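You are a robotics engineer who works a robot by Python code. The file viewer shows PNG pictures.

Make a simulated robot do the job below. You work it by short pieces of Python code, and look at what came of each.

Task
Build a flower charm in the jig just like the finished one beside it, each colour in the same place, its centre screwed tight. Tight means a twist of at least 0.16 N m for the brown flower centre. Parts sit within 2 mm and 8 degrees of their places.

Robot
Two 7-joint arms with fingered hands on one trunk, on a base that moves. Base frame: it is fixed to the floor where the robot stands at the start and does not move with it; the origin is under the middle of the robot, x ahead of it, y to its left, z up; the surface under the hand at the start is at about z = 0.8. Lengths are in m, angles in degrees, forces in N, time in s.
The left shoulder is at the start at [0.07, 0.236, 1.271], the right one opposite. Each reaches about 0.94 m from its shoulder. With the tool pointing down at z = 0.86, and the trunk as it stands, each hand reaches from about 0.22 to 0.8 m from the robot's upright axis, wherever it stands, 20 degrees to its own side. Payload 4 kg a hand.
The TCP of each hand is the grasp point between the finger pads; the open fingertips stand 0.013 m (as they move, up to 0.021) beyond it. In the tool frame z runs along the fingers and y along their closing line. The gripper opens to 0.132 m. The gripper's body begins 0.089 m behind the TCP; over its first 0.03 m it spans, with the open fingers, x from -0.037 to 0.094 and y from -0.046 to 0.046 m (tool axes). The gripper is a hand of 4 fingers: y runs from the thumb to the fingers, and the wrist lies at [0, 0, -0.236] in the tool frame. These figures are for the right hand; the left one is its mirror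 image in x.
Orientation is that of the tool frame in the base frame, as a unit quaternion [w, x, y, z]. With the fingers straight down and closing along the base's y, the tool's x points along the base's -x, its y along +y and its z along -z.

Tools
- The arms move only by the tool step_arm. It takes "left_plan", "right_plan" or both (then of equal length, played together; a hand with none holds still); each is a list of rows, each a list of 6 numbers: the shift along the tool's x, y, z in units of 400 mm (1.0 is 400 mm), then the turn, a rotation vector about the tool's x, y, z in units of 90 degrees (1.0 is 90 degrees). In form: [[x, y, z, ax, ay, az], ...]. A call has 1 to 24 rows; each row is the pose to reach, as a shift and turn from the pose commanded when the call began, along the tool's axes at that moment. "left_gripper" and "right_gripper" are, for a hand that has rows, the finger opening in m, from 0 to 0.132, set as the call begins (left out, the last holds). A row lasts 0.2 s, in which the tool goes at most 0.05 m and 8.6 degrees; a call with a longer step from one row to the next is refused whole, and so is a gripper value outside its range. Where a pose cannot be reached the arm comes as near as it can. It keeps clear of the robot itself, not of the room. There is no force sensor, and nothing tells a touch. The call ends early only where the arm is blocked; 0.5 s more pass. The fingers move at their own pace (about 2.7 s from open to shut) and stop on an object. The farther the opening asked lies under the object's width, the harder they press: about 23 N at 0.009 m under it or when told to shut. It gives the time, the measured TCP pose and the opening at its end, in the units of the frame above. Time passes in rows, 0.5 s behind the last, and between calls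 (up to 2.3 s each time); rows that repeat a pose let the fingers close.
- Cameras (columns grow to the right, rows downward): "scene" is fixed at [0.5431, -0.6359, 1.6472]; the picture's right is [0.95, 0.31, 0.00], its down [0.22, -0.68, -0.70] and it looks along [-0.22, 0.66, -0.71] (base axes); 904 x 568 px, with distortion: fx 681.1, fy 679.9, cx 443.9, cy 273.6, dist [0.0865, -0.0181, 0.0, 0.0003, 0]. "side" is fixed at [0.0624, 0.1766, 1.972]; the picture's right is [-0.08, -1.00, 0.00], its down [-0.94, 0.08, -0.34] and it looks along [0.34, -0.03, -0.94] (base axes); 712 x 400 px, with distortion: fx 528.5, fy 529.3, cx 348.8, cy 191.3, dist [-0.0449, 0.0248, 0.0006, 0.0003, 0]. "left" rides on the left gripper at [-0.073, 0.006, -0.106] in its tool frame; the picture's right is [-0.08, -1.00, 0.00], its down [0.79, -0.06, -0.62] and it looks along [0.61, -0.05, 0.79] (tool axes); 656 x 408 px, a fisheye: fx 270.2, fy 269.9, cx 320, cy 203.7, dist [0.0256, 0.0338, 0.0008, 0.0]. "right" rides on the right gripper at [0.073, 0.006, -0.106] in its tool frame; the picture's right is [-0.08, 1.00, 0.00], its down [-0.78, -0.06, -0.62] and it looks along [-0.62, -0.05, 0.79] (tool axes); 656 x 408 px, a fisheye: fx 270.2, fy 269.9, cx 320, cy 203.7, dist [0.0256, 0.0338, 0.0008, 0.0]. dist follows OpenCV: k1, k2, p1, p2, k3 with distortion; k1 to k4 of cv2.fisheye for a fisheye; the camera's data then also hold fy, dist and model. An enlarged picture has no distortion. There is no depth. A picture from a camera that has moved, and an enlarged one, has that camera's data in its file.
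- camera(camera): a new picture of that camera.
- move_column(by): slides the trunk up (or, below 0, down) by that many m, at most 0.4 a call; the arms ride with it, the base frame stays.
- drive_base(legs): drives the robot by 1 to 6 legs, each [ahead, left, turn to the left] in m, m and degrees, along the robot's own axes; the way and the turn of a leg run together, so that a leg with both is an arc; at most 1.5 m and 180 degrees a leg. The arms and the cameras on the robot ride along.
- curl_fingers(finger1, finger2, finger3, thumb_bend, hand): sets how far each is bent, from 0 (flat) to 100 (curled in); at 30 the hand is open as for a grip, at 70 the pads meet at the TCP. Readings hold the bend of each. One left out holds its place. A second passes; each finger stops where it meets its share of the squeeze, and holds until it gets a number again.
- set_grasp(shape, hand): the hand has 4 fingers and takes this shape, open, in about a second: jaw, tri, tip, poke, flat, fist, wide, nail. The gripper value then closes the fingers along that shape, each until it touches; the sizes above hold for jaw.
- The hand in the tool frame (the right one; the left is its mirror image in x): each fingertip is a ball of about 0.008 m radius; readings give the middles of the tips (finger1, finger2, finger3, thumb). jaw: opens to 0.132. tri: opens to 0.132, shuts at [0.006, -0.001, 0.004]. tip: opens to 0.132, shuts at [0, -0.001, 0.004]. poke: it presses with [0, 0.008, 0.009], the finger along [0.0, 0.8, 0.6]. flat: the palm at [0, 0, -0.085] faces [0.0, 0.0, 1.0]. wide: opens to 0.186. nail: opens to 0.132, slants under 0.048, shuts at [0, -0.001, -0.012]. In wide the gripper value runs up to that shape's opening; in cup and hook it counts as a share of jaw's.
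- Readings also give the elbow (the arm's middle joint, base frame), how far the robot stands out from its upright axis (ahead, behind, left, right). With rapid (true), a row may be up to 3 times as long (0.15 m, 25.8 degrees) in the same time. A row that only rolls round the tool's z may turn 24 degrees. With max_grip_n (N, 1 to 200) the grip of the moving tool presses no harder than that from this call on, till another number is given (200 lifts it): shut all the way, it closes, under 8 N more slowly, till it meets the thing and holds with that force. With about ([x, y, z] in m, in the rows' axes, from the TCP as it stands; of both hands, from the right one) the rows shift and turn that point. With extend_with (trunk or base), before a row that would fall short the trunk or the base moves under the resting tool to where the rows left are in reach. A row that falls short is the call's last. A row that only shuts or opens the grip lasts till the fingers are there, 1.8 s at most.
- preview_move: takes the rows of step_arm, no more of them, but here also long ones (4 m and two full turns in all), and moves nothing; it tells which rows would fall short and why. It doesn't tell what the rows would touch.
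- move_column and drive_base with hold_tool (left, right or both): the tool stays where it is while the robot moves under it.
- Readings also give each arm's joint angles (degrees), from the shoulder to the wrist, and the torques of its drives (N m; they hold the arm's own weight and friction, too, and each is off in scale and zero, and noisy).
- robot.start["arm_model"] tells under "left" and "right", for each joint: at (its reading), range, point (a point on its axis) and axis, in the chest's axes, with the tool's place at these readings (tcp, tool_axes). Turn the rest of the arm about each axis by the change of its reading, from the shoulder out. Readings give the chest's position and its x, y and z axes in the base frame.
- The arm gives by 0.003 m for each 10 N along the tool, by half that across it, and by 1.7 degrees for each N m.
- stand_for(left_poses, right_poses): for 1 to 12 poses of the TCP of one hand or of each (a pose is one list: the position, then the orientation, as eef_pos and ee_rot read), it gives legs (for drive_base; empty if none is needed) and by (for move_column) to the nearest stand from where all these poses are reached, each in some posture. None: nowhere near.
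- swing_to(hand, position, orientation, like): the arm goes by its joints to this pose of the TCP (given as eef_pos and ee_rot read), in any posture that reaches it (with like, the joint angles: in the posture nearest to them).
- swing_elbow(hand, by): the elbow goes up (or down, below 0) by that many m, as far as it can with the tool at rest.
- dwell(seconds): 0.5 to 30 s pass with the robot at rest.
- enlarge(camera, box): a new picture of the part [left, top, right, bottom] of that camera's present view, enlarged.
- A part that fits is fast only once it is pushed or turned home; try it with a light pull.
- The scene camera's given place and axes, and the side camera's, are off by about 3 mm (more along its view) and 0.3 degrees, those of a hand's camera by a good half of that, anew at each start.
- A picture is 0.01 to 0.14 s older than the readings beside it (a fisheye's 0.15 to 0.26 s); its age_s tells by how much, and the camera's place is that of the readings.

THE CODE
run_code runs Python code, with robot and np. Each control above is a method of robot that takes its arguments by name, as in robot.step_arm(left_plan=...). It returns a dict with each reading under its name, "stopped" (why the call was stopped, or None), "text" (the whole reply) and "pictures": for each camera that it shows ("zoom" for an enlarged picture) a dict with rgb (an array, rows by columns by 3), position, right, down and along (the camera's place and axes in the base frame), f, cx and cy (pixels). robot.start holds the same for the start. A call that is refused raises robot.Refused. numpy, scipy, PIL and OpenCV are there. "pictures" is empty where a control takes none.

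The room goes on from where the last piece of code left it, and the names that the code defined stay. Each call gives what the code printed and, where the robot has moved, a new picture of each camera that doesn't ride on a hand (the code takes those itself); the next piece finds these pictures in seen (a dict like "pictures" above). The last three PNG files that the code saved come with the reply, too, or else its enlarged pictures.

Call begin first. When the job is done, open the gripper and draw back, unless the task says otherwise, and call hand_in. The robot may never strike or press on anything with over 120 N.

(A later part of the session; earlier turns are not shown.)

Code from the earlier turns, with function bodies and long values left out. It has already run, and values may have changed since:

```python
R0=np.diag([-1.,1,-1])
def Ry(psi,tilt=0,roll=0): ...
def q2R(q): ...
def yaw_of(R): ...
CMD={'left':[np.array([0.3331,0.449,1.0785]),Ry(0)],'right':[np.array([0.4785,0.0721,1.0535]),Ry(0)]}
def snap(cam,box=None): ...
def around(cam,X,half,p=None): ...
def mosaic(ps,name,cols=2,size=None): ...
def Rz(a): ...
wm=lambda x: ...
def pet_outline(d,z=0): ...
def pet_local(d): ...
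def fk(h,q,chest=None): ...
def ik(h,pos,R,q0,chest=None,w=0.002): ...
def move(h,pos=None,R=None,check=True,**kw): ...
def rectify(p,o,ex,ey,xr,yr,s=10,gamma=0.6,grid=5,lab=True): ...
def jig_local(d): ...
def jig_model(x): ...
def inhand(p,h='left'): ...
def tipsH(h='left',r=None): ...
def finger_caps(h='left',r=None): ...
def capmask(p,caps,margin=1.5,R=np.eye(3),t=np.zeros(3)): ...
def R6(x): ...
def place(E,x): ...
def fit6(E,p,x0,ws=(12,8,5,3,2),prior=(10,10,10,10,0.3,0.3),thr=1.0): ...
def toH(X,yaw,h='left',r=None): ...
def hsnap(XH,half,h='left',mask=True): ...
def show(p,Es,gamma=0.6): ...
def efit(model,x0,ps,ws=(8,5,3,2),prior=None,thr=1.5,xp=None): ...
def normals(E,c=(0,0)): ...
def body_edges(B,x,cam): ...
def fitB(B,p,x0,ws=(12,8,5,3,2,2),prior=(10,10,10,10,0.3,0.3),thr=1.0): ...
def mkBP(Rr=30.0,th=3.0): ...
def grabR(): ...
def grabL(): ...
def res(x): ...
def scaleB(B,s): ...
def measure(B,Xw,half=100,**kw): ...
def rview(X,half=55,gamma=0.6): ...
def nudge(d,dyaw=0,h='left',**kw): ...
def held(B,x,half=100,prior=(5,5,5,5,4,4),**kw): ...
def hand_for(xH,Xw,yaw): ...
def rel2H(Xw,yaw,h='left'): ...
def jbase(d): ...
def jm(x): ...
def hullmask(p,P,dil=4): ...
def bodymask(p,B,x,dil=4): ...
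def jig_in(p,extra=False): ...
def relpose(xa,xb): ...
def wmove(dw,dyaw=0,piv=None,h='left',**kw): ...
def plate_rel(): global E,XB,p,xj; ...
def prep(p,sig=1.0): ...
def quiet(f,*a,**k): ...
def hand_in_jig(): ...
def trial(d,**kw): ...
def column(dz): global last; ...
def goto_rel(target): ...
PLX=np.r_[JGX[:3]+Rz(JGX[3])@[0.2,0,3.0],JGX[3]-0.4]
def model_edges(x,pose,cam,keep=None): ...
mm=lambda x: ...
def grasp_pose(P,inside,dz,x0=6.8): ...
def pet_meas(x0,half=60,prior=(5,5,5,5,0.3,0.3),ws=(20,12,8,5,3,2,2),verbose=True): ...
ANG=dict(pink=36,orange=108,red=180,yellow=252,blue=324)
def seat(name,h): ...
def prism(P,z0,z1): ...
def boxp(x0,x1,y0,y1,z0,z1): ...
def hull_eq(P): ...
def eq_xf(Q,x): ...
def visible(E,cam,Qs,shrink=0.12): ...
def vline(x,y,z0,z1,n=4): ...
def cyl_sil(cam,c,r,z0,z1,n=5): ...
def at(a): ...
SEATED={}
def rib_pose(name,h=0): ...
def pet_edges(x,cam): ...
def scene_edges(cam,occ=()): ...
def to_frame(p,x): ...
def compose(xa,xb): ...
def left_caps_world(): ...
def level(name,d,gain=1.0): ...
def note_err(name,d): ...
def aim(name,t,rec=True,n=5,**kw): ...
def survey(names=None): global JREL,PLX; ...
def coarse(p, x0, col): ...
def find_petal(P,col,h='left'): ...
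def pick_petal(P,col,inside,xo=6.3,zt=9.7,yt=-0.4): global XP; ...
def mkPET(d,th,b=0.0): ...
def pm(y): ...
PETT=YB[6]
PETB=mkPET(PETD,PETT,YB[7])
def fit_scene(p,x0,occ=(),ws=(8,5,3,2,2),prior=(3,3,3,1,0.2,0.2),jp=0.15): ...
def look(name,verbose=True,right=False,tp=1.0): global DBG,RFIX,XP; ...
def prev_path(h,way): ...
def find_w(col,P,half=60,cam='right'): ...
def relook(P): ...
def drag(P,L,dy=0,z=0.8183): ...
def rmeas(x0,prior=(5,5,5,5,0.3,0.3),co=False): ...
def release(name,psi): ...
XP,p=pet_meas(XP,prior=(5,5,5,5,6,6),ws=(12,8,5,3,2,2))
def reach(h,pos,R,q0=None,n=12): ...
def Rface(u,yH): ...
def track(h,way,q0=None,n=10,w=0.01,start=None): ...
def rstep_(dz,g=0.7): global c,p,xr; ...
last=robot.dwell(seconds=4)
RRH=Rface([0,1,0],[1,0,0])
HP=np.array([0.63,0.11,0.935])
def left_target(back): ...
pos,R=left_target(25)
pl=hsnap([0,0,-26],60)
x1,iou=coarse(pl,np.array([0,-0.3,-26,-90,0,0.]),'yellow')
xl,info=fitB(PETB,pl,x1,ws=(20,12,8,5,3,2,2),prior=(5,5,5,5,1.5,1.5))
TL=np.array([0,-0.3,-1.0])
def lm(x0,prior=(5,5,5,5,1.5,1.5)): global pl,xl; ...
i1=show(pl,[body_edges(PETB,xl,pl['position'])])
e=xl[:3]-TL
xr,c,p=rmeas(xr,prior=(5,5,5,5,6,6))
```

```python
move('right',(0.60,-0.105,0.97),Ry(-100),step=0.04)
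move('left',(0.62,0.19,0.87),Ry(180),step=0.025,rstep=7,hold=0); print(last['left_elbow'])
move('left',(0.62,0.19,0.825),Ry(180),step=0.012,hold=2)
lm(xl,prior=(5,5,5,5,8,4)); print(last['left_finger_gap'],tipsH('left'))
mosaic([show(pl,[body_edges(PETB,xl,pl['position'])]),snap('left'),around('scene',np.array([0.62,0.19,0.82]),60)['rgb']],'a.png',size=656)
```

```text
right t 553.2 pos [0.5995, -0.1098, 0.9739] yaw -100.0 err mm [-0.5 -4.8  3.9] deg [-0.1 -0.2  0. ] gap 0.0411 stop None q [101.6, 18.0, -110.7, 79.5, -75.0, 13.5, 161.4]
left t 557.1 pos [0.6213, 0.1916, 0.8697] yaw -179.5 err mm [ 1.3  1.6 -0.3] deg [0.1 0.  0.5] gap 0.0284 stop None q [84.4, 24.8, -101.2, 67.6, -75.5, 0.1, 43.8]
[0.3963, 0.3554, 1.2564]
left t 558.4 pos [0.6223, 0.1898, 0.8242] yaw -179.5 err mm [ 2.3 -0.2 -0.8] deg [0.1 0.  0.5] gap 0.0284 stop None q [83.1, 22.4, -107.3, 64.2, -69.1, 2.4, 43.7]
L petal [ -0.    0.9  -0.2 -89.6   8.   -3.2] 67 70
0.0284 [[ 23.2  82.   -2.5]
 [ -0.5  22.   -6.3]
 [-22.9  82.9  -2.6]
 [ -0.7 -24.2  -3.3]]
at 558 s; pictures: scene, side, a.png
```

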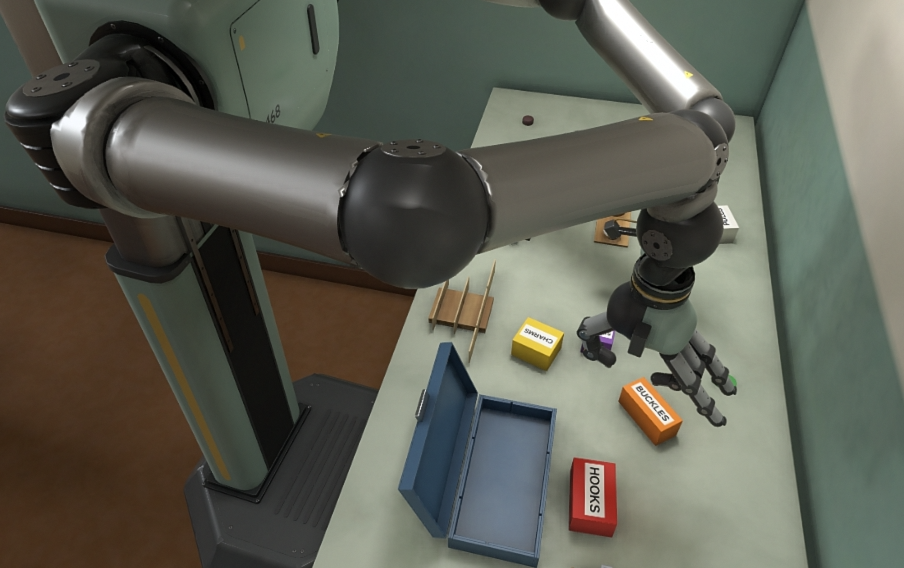

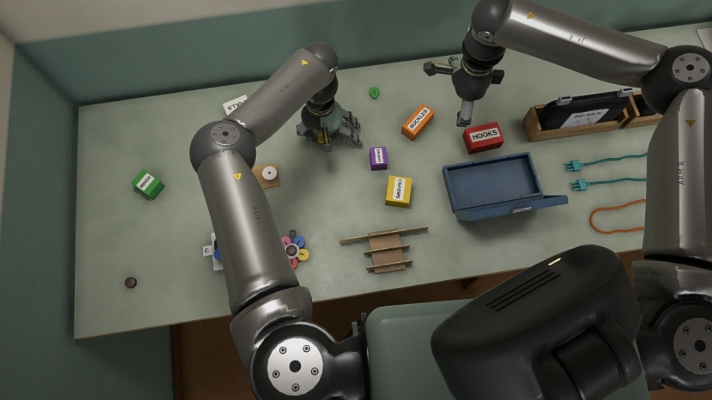

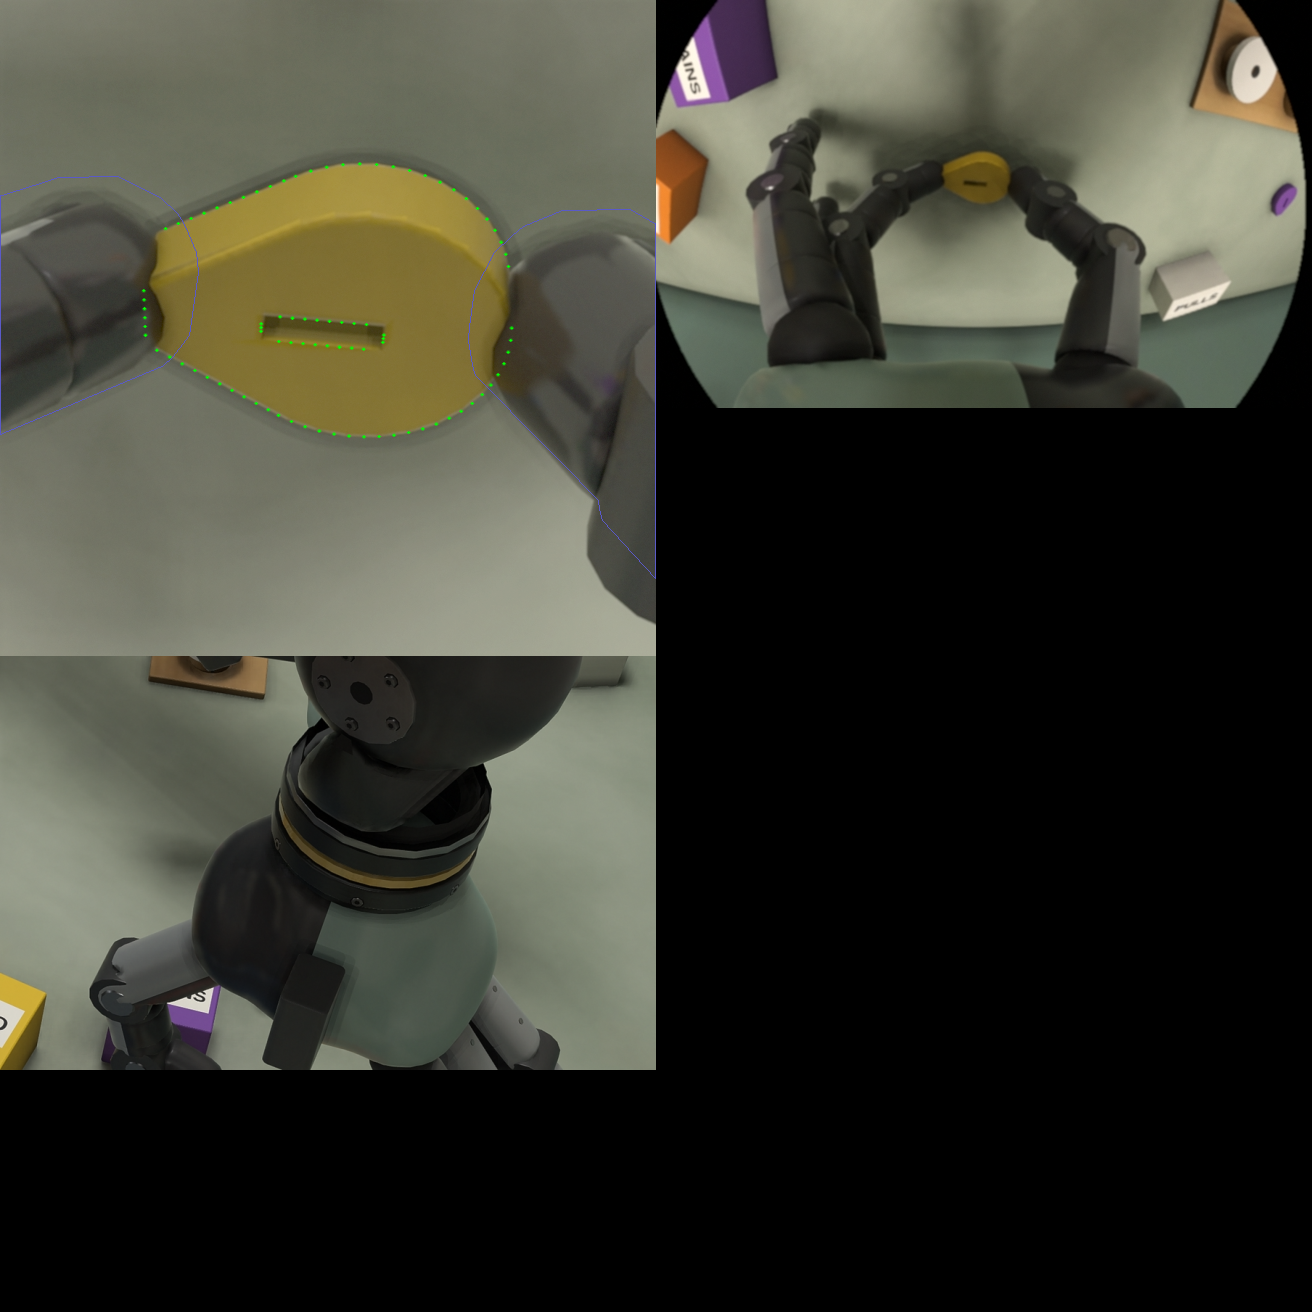

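```python
move('left',(0.62,0.19,0.8155),Ry(180),step=0.003,hold=2)
move('left',grip=0.045,hold=6)
move('left',(0.62,0.19,0.875),Ry(180),step=0.012)
last=robot.set_grasp(shape='nail',hand='left')
move('left',(0.62,0.19,0.87),Ry(90),grip=0.037,hold=6)
YP,x,p=find_petal(np.array([622,190,808.,90]),'yellow')
q=hsnap(x,30)
mosaic([show(p,[body_edges(PETB,x,p['position'])]),q['rgb']],'a.png',size=656)
```

```text
left t 559.7 pos [0.6225, 0.19, 0.8155] yaw -179.5 err mm [2.5 0.  0. ] deg [0.1 0.  0.5] gap 0.0284 stop None q [82.3, 21.9, -107.6, 62.9, -68.4, 2.4, 43.1]
left t 562.3 pos [0.6227, 0.19, 0.8156] yaw -179.5 err mm [2.7 0.  0.1] deg [0.1 0.  0.5] gap 0.0454 stop None q [82.3, 21.9, -107.6, 62.9, -68.4, 2.4, 43.1]
left t 563.8 pos [0.6234, 0.1899, 0.8748] yaw -179.5 err mm [ 3.4 -0.1 -0.2] deg [0.2 0.  0.5] gap 0.0454 stop None q [89.1, 24.0, -108.5, 69.5, -71.9, 5.4, 47.0]
left t 568.4 pos [0.6225, 0.192, 0.871] yaw 90.0 err mm [2.5 2.  1. ] deg [-0.1 -0.2 -0. ] gap 0.037 stop None q [96.2, 21.5, -124.0, 72.8, -60.8, 14.3, -36.5]
yellow iou 0.99 [ -1.5   0.6 -62.    0.1   0.   -0.1] 81 88 world [619.4 188.5 808.   90.1]
at 568 s; pictures: scene, side, a.png
```

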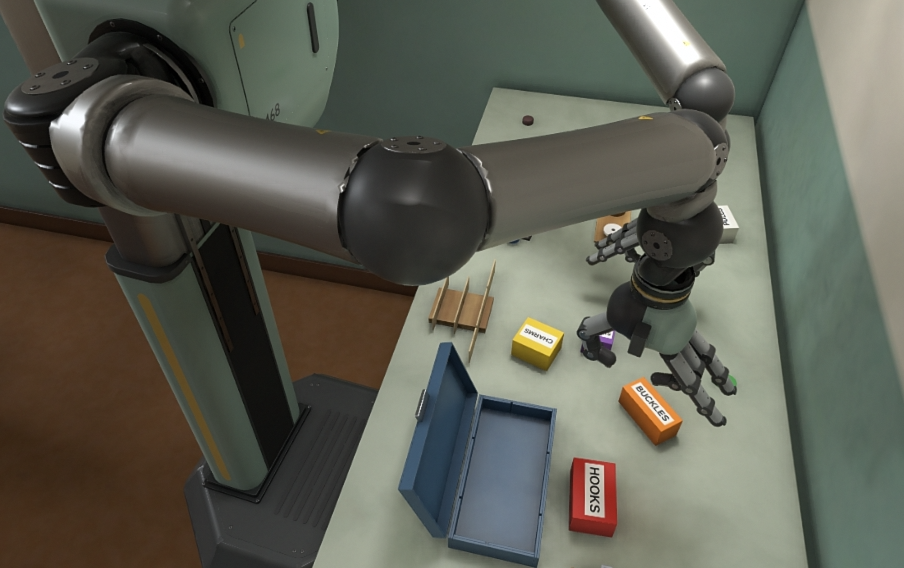

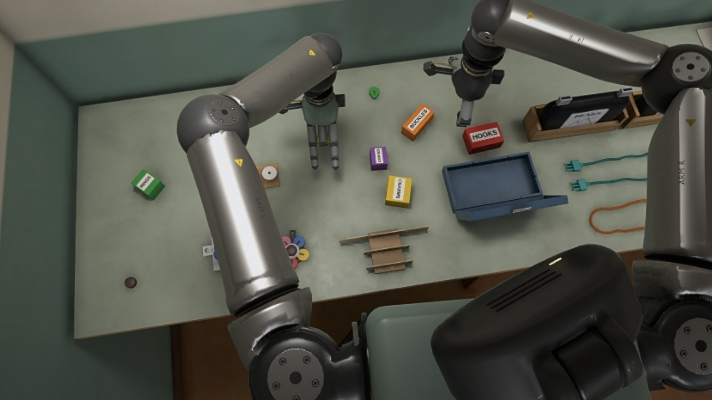

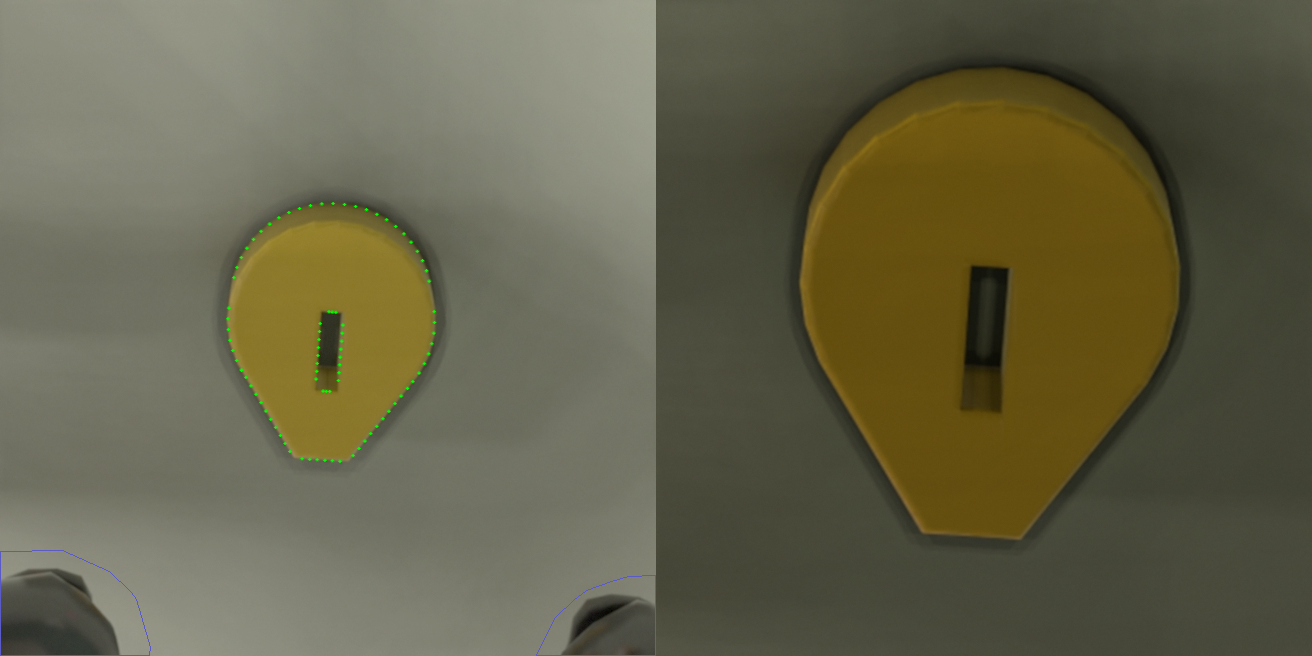

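```python
print(SEATED,ANG,PLX)
move('right',(0.60,-0.04,0.98),RRH,step=0.04); print(last['right_elbow'])
```

```text
{'orange': array([ -7.3459,  22.6084,   7.38  , 108.    ,   0.    ,   0.    ]), 'pink': array([19.2319, 13.9728,  7.3833, 36.    ,  0.    ,  0.    ]), 'red': array([-23.7719,   0.    ,   7.3833, 180.    ,   0.    ,   0.    ]), 'blue': array([ 19.2319, -13.9728,   7.3833, 324.    ,   0.    ,   0.    ])} {'pink': 36, 'orange': 108, 'red': 180, 'yellow': 252, 'blue': 324} [371.6944 422.2579 836.4387 184.3054]
right t 571.8 pos [0.6001, -0.0436, 0.9815] yaw -89.7 err mm [ 0.1 -3.6  1.5] deg [-0.2 -0.3  0.1] gap 0.0411 stop None q [56.1, 39.9, -81.1, 70.7, -13.5, 58.7, 139.7]
[0.309, -0.4361, 1.1375]
at 572 s; pictures: scene, side
```

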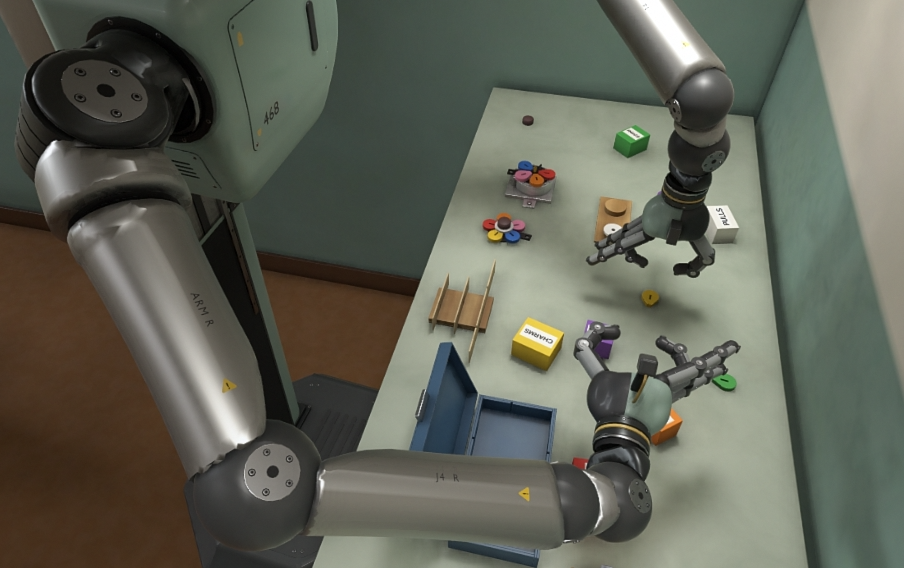

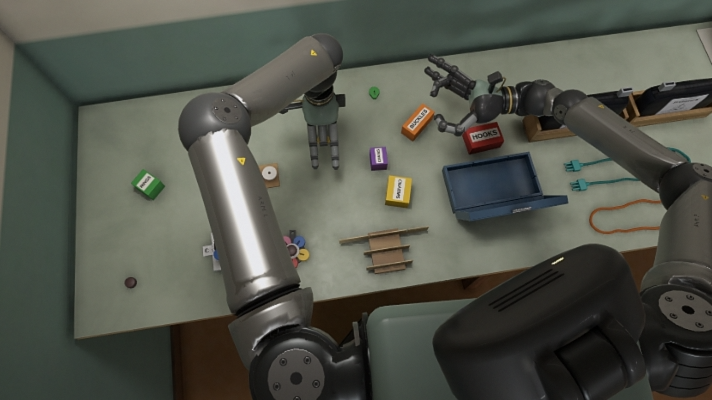

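```python
move('right',(0.60,-0.04,1.05),RRH,step=0.03)
p=pick_petal(YP,'yellow',False,xo=6.6,zt=10.3)
mosaic([show(p,[body_edges(PETB,XP,p['position'])]),around('scene',np.array([0.62,0.19,0.82]),40)['rgb']],'a.png',size=656)
```

```text
right t 572.8 pos [0.5971, -0.0438, 1.0525] yaw -89.8 err mm [-2.9 -3.8  2.5] deg [-0.3 -0.3 -0.1] gap 0.0411 stop None q [59.7, 45.2, -77.9, 81.0, -14.9, 53.7, 145.6]
yellow iou 0.99 [-5.3 -0.3 -8.4  0.1  0.  -0. ] 86 88 world [619.3 189.9 809.6  90.2]
petal [-8.3  -1.24  4.44  0.19 -0.02 -0.01] 88 83 0.21 [0.15 0.04 0.21 0.39 0.27 0.26]
petal [-6.87 -0.73  9.52  0.2  -0.02 -0.  ] 88 82 0.26 [0.14 0.03 0.2  0.38 0.27 0.26]
petal [-6.09 -0.32  9.35  0.14 -0.02 -0.01] 88 84 0.26 [0.14 0.03 0.2  0.38 0.27 0.26]
petal [-6.54  0.6  10.39  0.18 -0.02  0.  ] 88 84 0.23 [0.14 0.03 0.19 0.38 0.27 0.26]
petal [-6.25 -0.47 10.26  0.18 -0.02 -0.01] 88 83 0.25 [0.14 0.03 0.19 0.38 0.27 0.25]
petal [-6.87 -1.93  9.64 -0.89  5.92  1.1 ] 69 64 0.28 [0.23 0.05 0.34 0.47 0.74 0.6 ]
petal [-6.95 -2.13  9.29 -0.58  7.21  0.94] 68 62 0.45 [0.3  0.07 0.44 0.56 0.86 0.68]
left t 586.7 pos [0.6203, 0.1969, 0.8129] yaw 90.0 err mm [1.4 1.3 0.1] deg [ 0.  -0.2 -0.1] gap 0.0201 stop None q [88.7, 19.9, -124.2, 66.4, -56.9, 11.8, -39.4]
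[[ 22.7  83.4  -0.6]
 [  0.4  15.9  11.8]
 [-22.9  92.    2.4]
 [ -0.2 -22.5  12.2]]
at 587 s; pictures: scene, side, a.png
```

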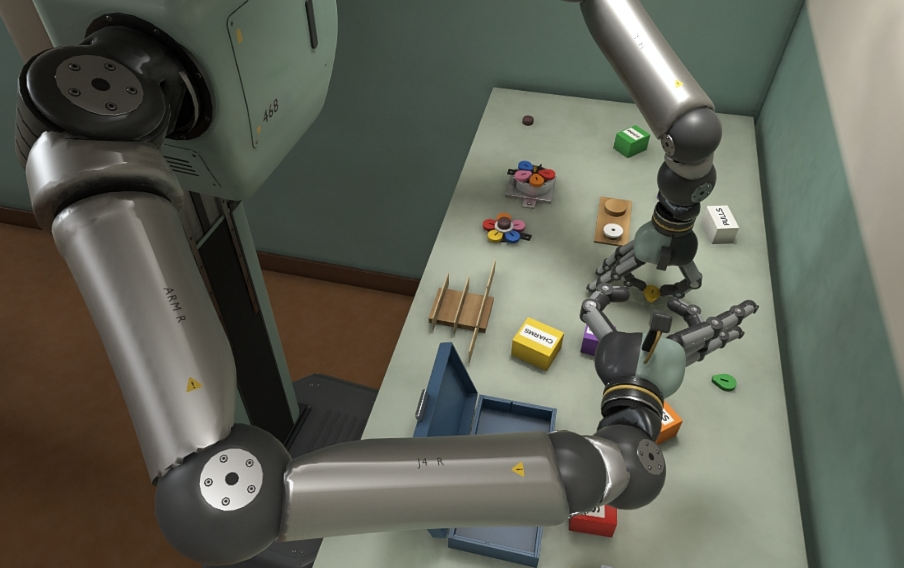

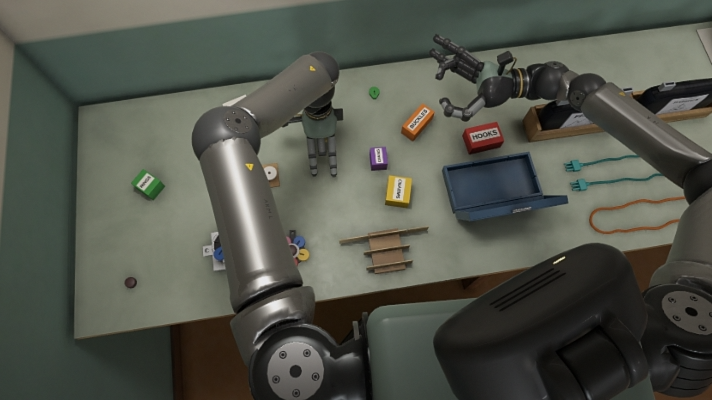

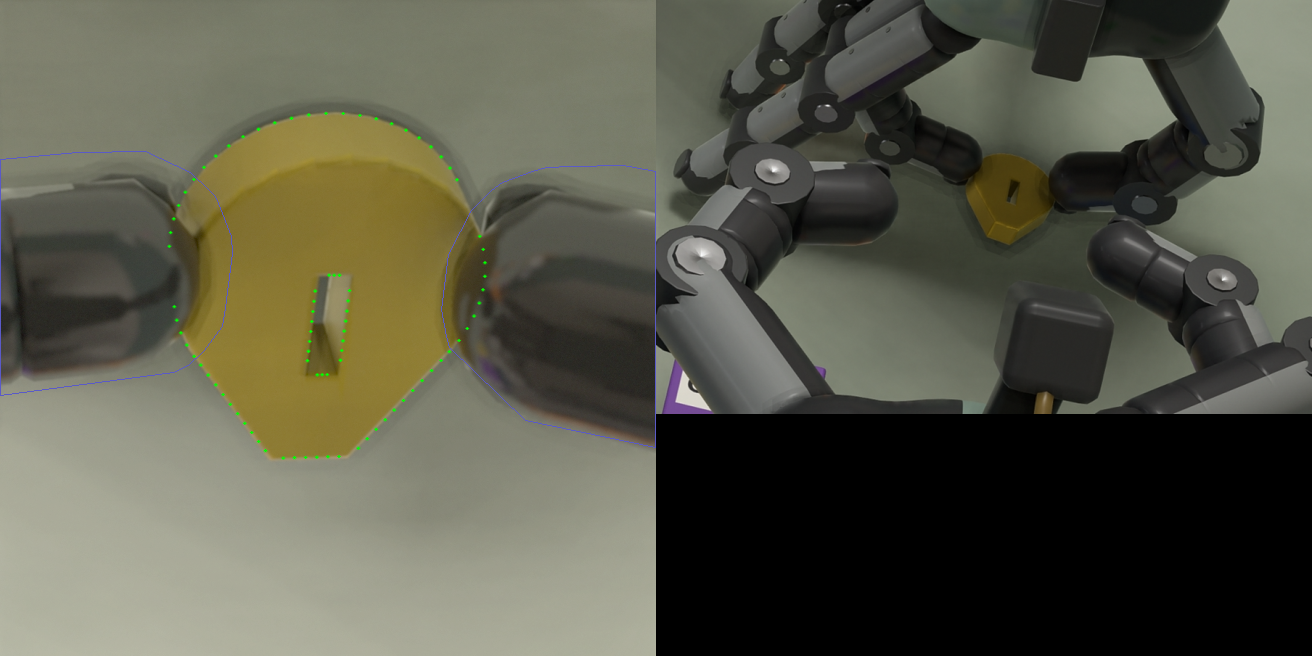

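```python
move('left',CMD['left'][0]+[0,0,0.07],step=0.012,verbose=False)
Xw,a=seat('yellow',20); pos,R=hand_for(XP,Xw,a); print(pos,yaw_of(R))
move('left',pos+[0,0,0.025],R,step=0.025,verbose=False)
move('left',pos,R,step=0.008,hold=3); print(last['left_elbow'])
XP,p=pet_meas(XP,prior=(5,5,5,5,6,6))
d=look('yellow'); mosaic(DBG['ims'],'a.png')
```

```text
[0.378  0.4525 0.8544] 76.88229710905402
left t 593.8 pos [0.3781, 0.4528, 0.8537] yaw 77.0 err mm [ 0.1  0.3 -0.7] deg [ 0.2 -0.3  0.1] gap 0.0201 stop None q [98.1, 87.8, -124.7, 117.4, -58.6, -14.5, -77.7]
[0.1119, 0.5814, 1.2844]
petal [-6.75 -2.29  9.4  -1.96  8.66  1.85] 69 66 0.31 [0.25 0.05 0.36 0.51 0.7  0.6 ]
slot bottom [-0.52 -1.25 20.18] ang [-1.   1.2  0.7] | jig [-0.45 -0.79 -0.05] inl 357 566 68 69 XP [-6.7 -2.3  9.4 -2.   8.7  1.9]
at 594 s; pictures: scene, side, a.png
```

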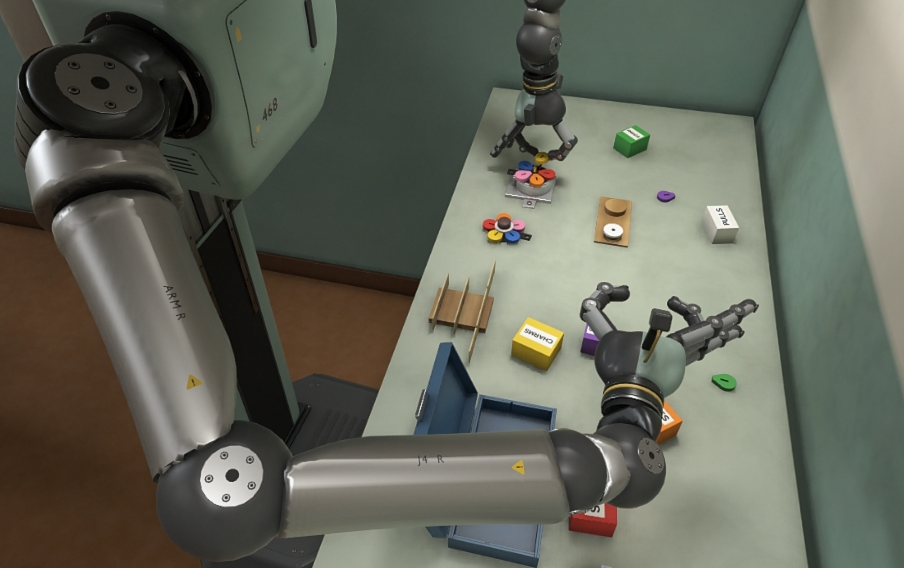

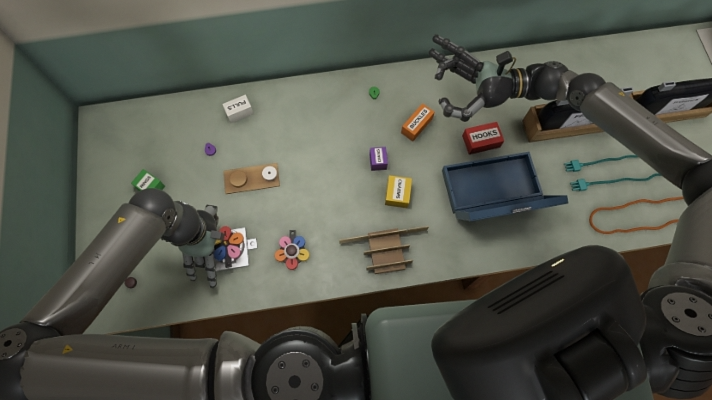

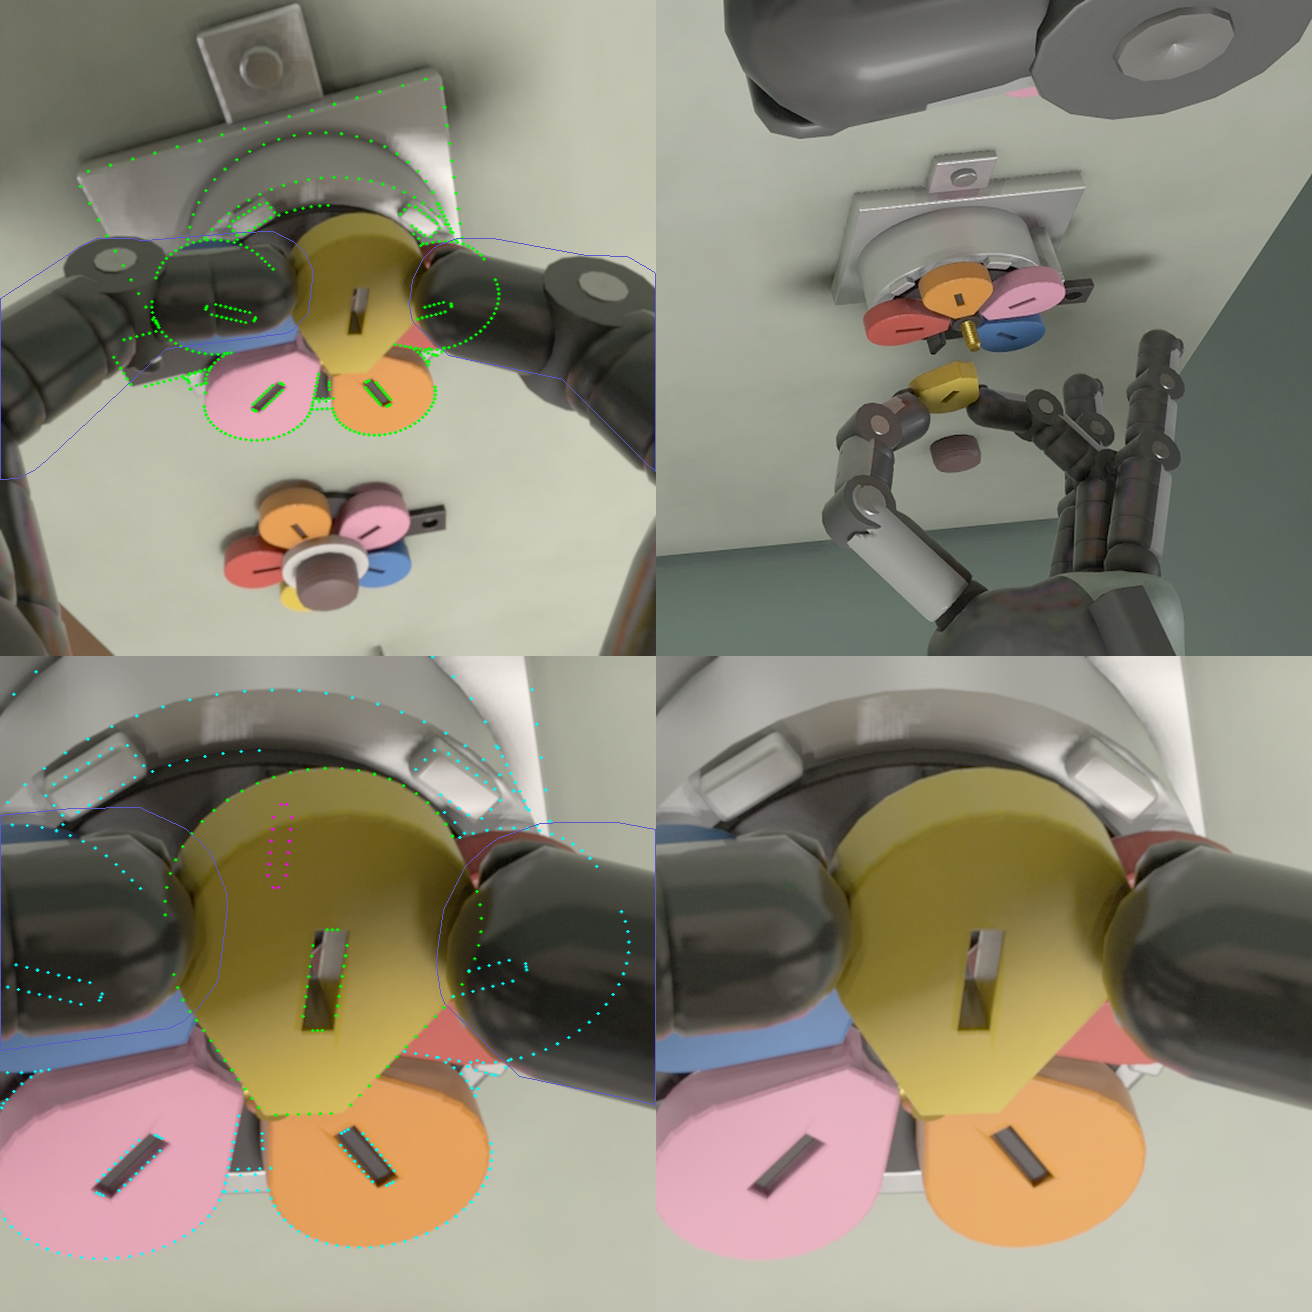

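```python
level('yellow',d); d=look('yellow')
ER=[]; note_err('yellow',d)
d=aim('yellow',[0,0,11.8])
d=aim('yellow',[0,0,8.6])
if max(abs(d[0]),abs(d[1]))>0.7: d=aim('yellow',[0,0,8.0])
mosaic(DBG['ims'],'a.png')
```

```text
slot bottom [-0.34 -1.08 19.86] ang [0.6 0.1 0.2] | jig [-0.44 -0.71  0.17] inl 327 555 66 69 XP [-6.7 -2.3  9.4 -2.   8.8  1.9]
[0, 0, 11.8] -> slot bottom [ 0.54 -0.86 12.47] ang [ 0.5 -0.7 -0. ] | jig [-0.32 -0.96  0.25] inl 374 540 68 69 XP [-6.8 -2.   9.2 -2.1  8.   1.8]
[0, 0, 8.6] -> slot bottom [-0.03 -0.58  7.86] ang [ 0.5 -1.   0.3] | jig [-0.15 -0.89  0.39] inl 359 524 63 69 XP [-6.8 -1.9  9.1 -2.2  7.7  2. ]
at 597 s; pictures: scene, side, a.png
```

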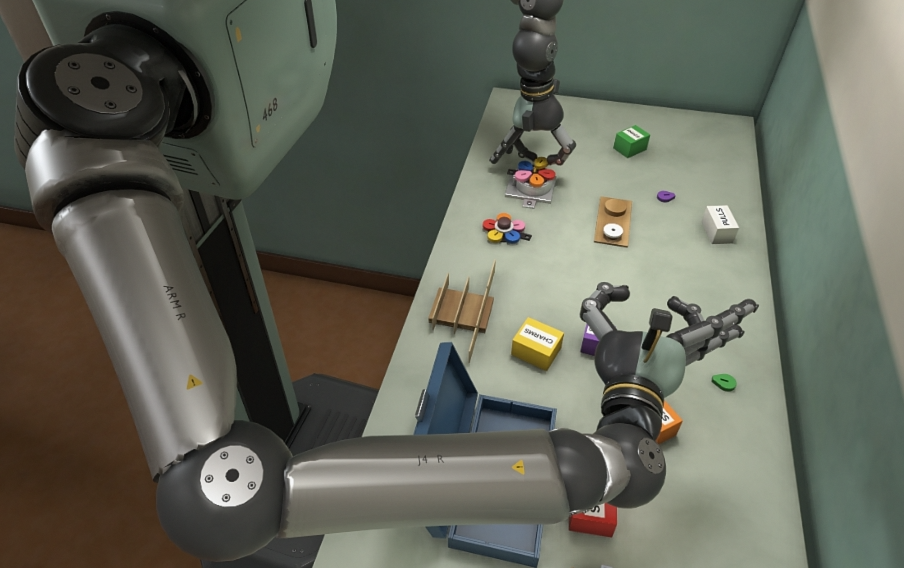

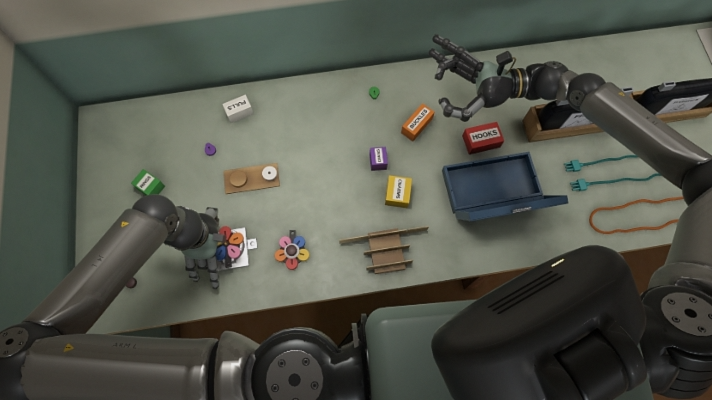

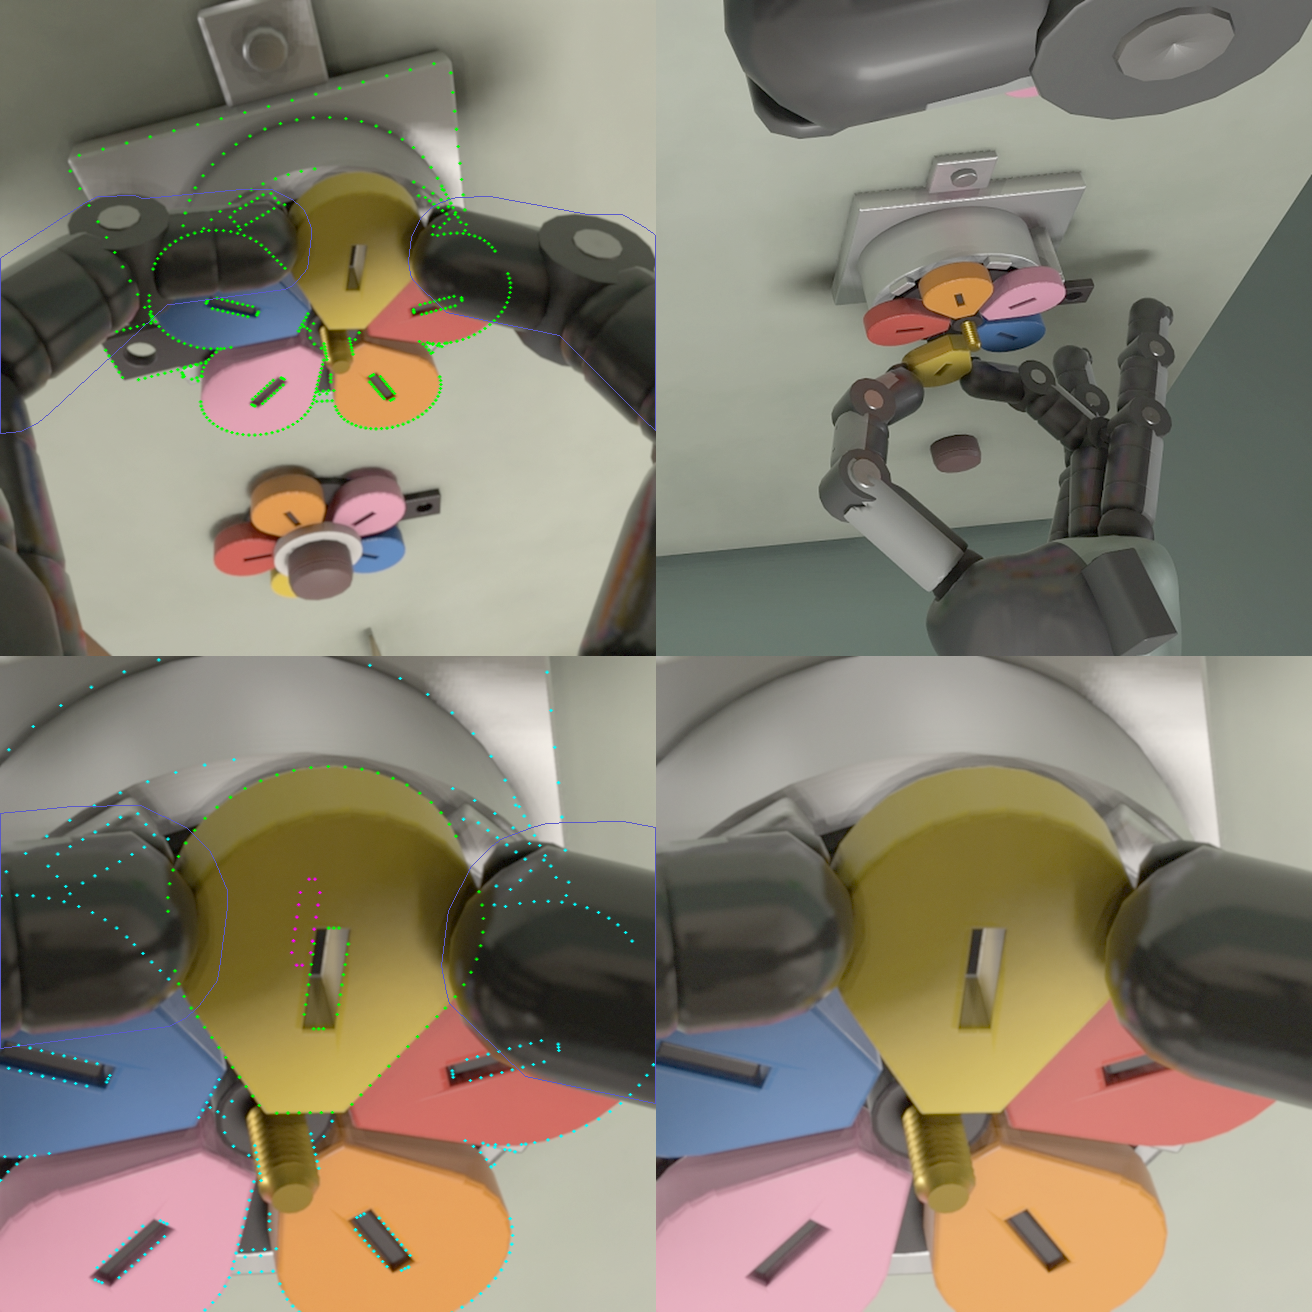

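```python
d=aim('yellow',[0,0.2,5.5],rec=False)
i1=DBG['ims'][-1]
if d[2]<6.0 and abs(d[3])<3 and abs(d[4])<3:
    d=aim('yellow',[0,0.1,3.5],rec=False)
mosaic([i1]+DBG['ims'][-3:],'a.png')
```

```text
[0, 0.2, 5.5] -> slot bottom [0.03 0.35 4.68] ang [ 0.6 -1.3  0.3] | jig [-0.36 -0.82  0.14] inl 352 521 65 69 XP [-6.9 -1.9  9.  -2.1  7.4  2.1]
[0, 0.1, 3.5] -> slot bottom [0.11 0.05 3.84] ang [-0.5 -1.3  0.6] | jig [ 0.37 -0.41 -0.54] inl 365 511 65 69 XP [-7.  -1.9  9.  -2.1  7.3  2.4]
at 599 s; pictures: scene, side, a.png
```

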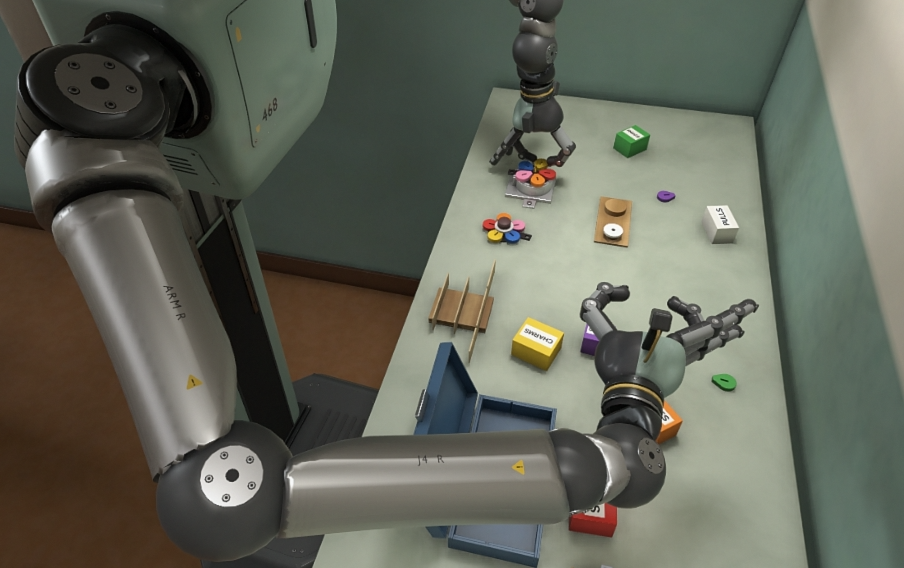

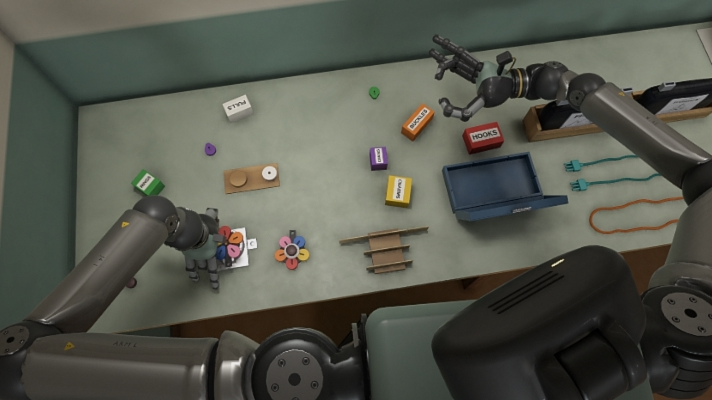

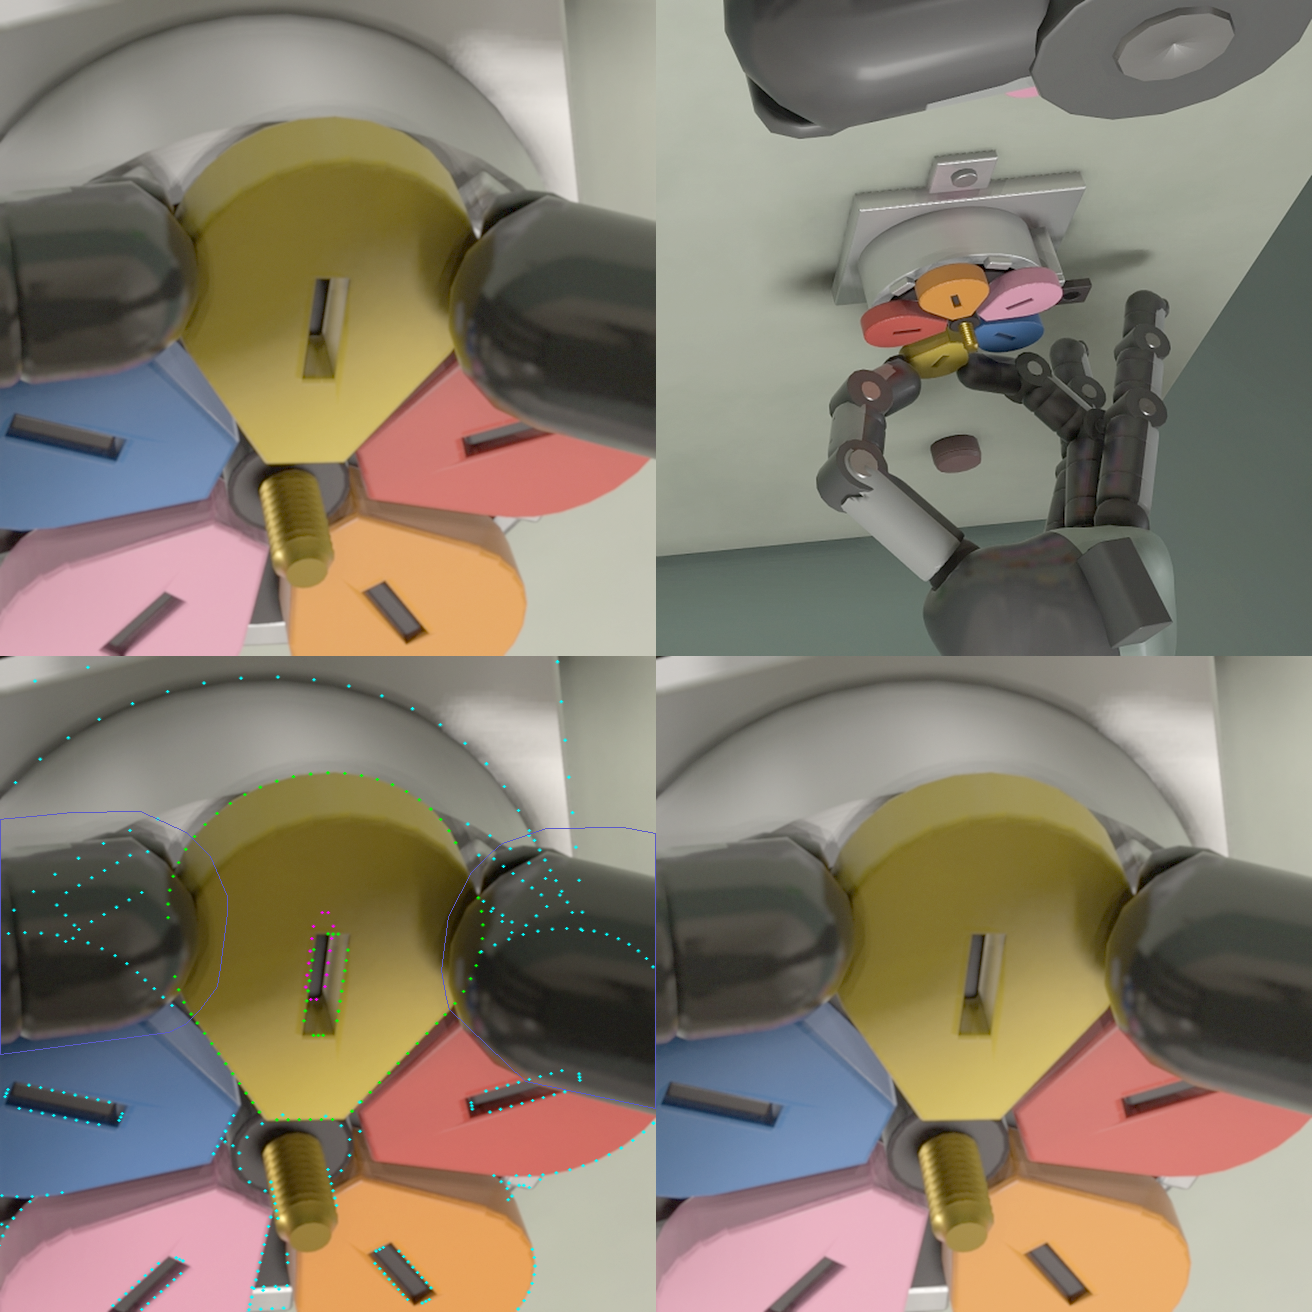

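```python
wmove([0,0,0.6])
move('left',grip=0.028,hold=8,verbose=False); q=hsnap(XP,70)
wmove(Rz(PLX[3]+ANG['yellow'])@[0.7,0,4],step=0.002); wmove([0,0,20],step=0.004)
SEATED['yellow']=rib_pose('yellow')
move('left',[0.372,0.422,0.88],Ry(77),grip=0.09,hold=8)
mosaic(survey()+[q['rgb']],'a.png')
```

```text
left t 608.1 pos [0.3733, 0.4232, 0.8804] yaw 77.1 err mm [1.3 1.2 0.4] deg [-0.2 -0.3  0.1] gap 0.0889 stop None q [98.8, 81.2, -120.2, 119.1, -69.9, -9.3, -67.1]
JREL [ 0.25 -0.09 -3.   -0.25  0.    0.  ] PLX [372.5 422.3 836.4 184.6] 454 647
orange [-0.2   0.06 -0.01  0.33 -0.03  0.02] 76 86
pink [ 0.07  0.03  0.16 -0.76 -0.02 -0.15] 84 87
red [-0.31 -0.03 -0.02  1.17  0.22  0.1 ] 82 88
blue [-0.35 -0.22  0.25  0.34  0.02  0.04] 79 88
yellow [ 0.02  0.05  0.24 -0.7  -0.03 -0.22] 70 88
at 608 s; pictures: scene, side, a.png
```

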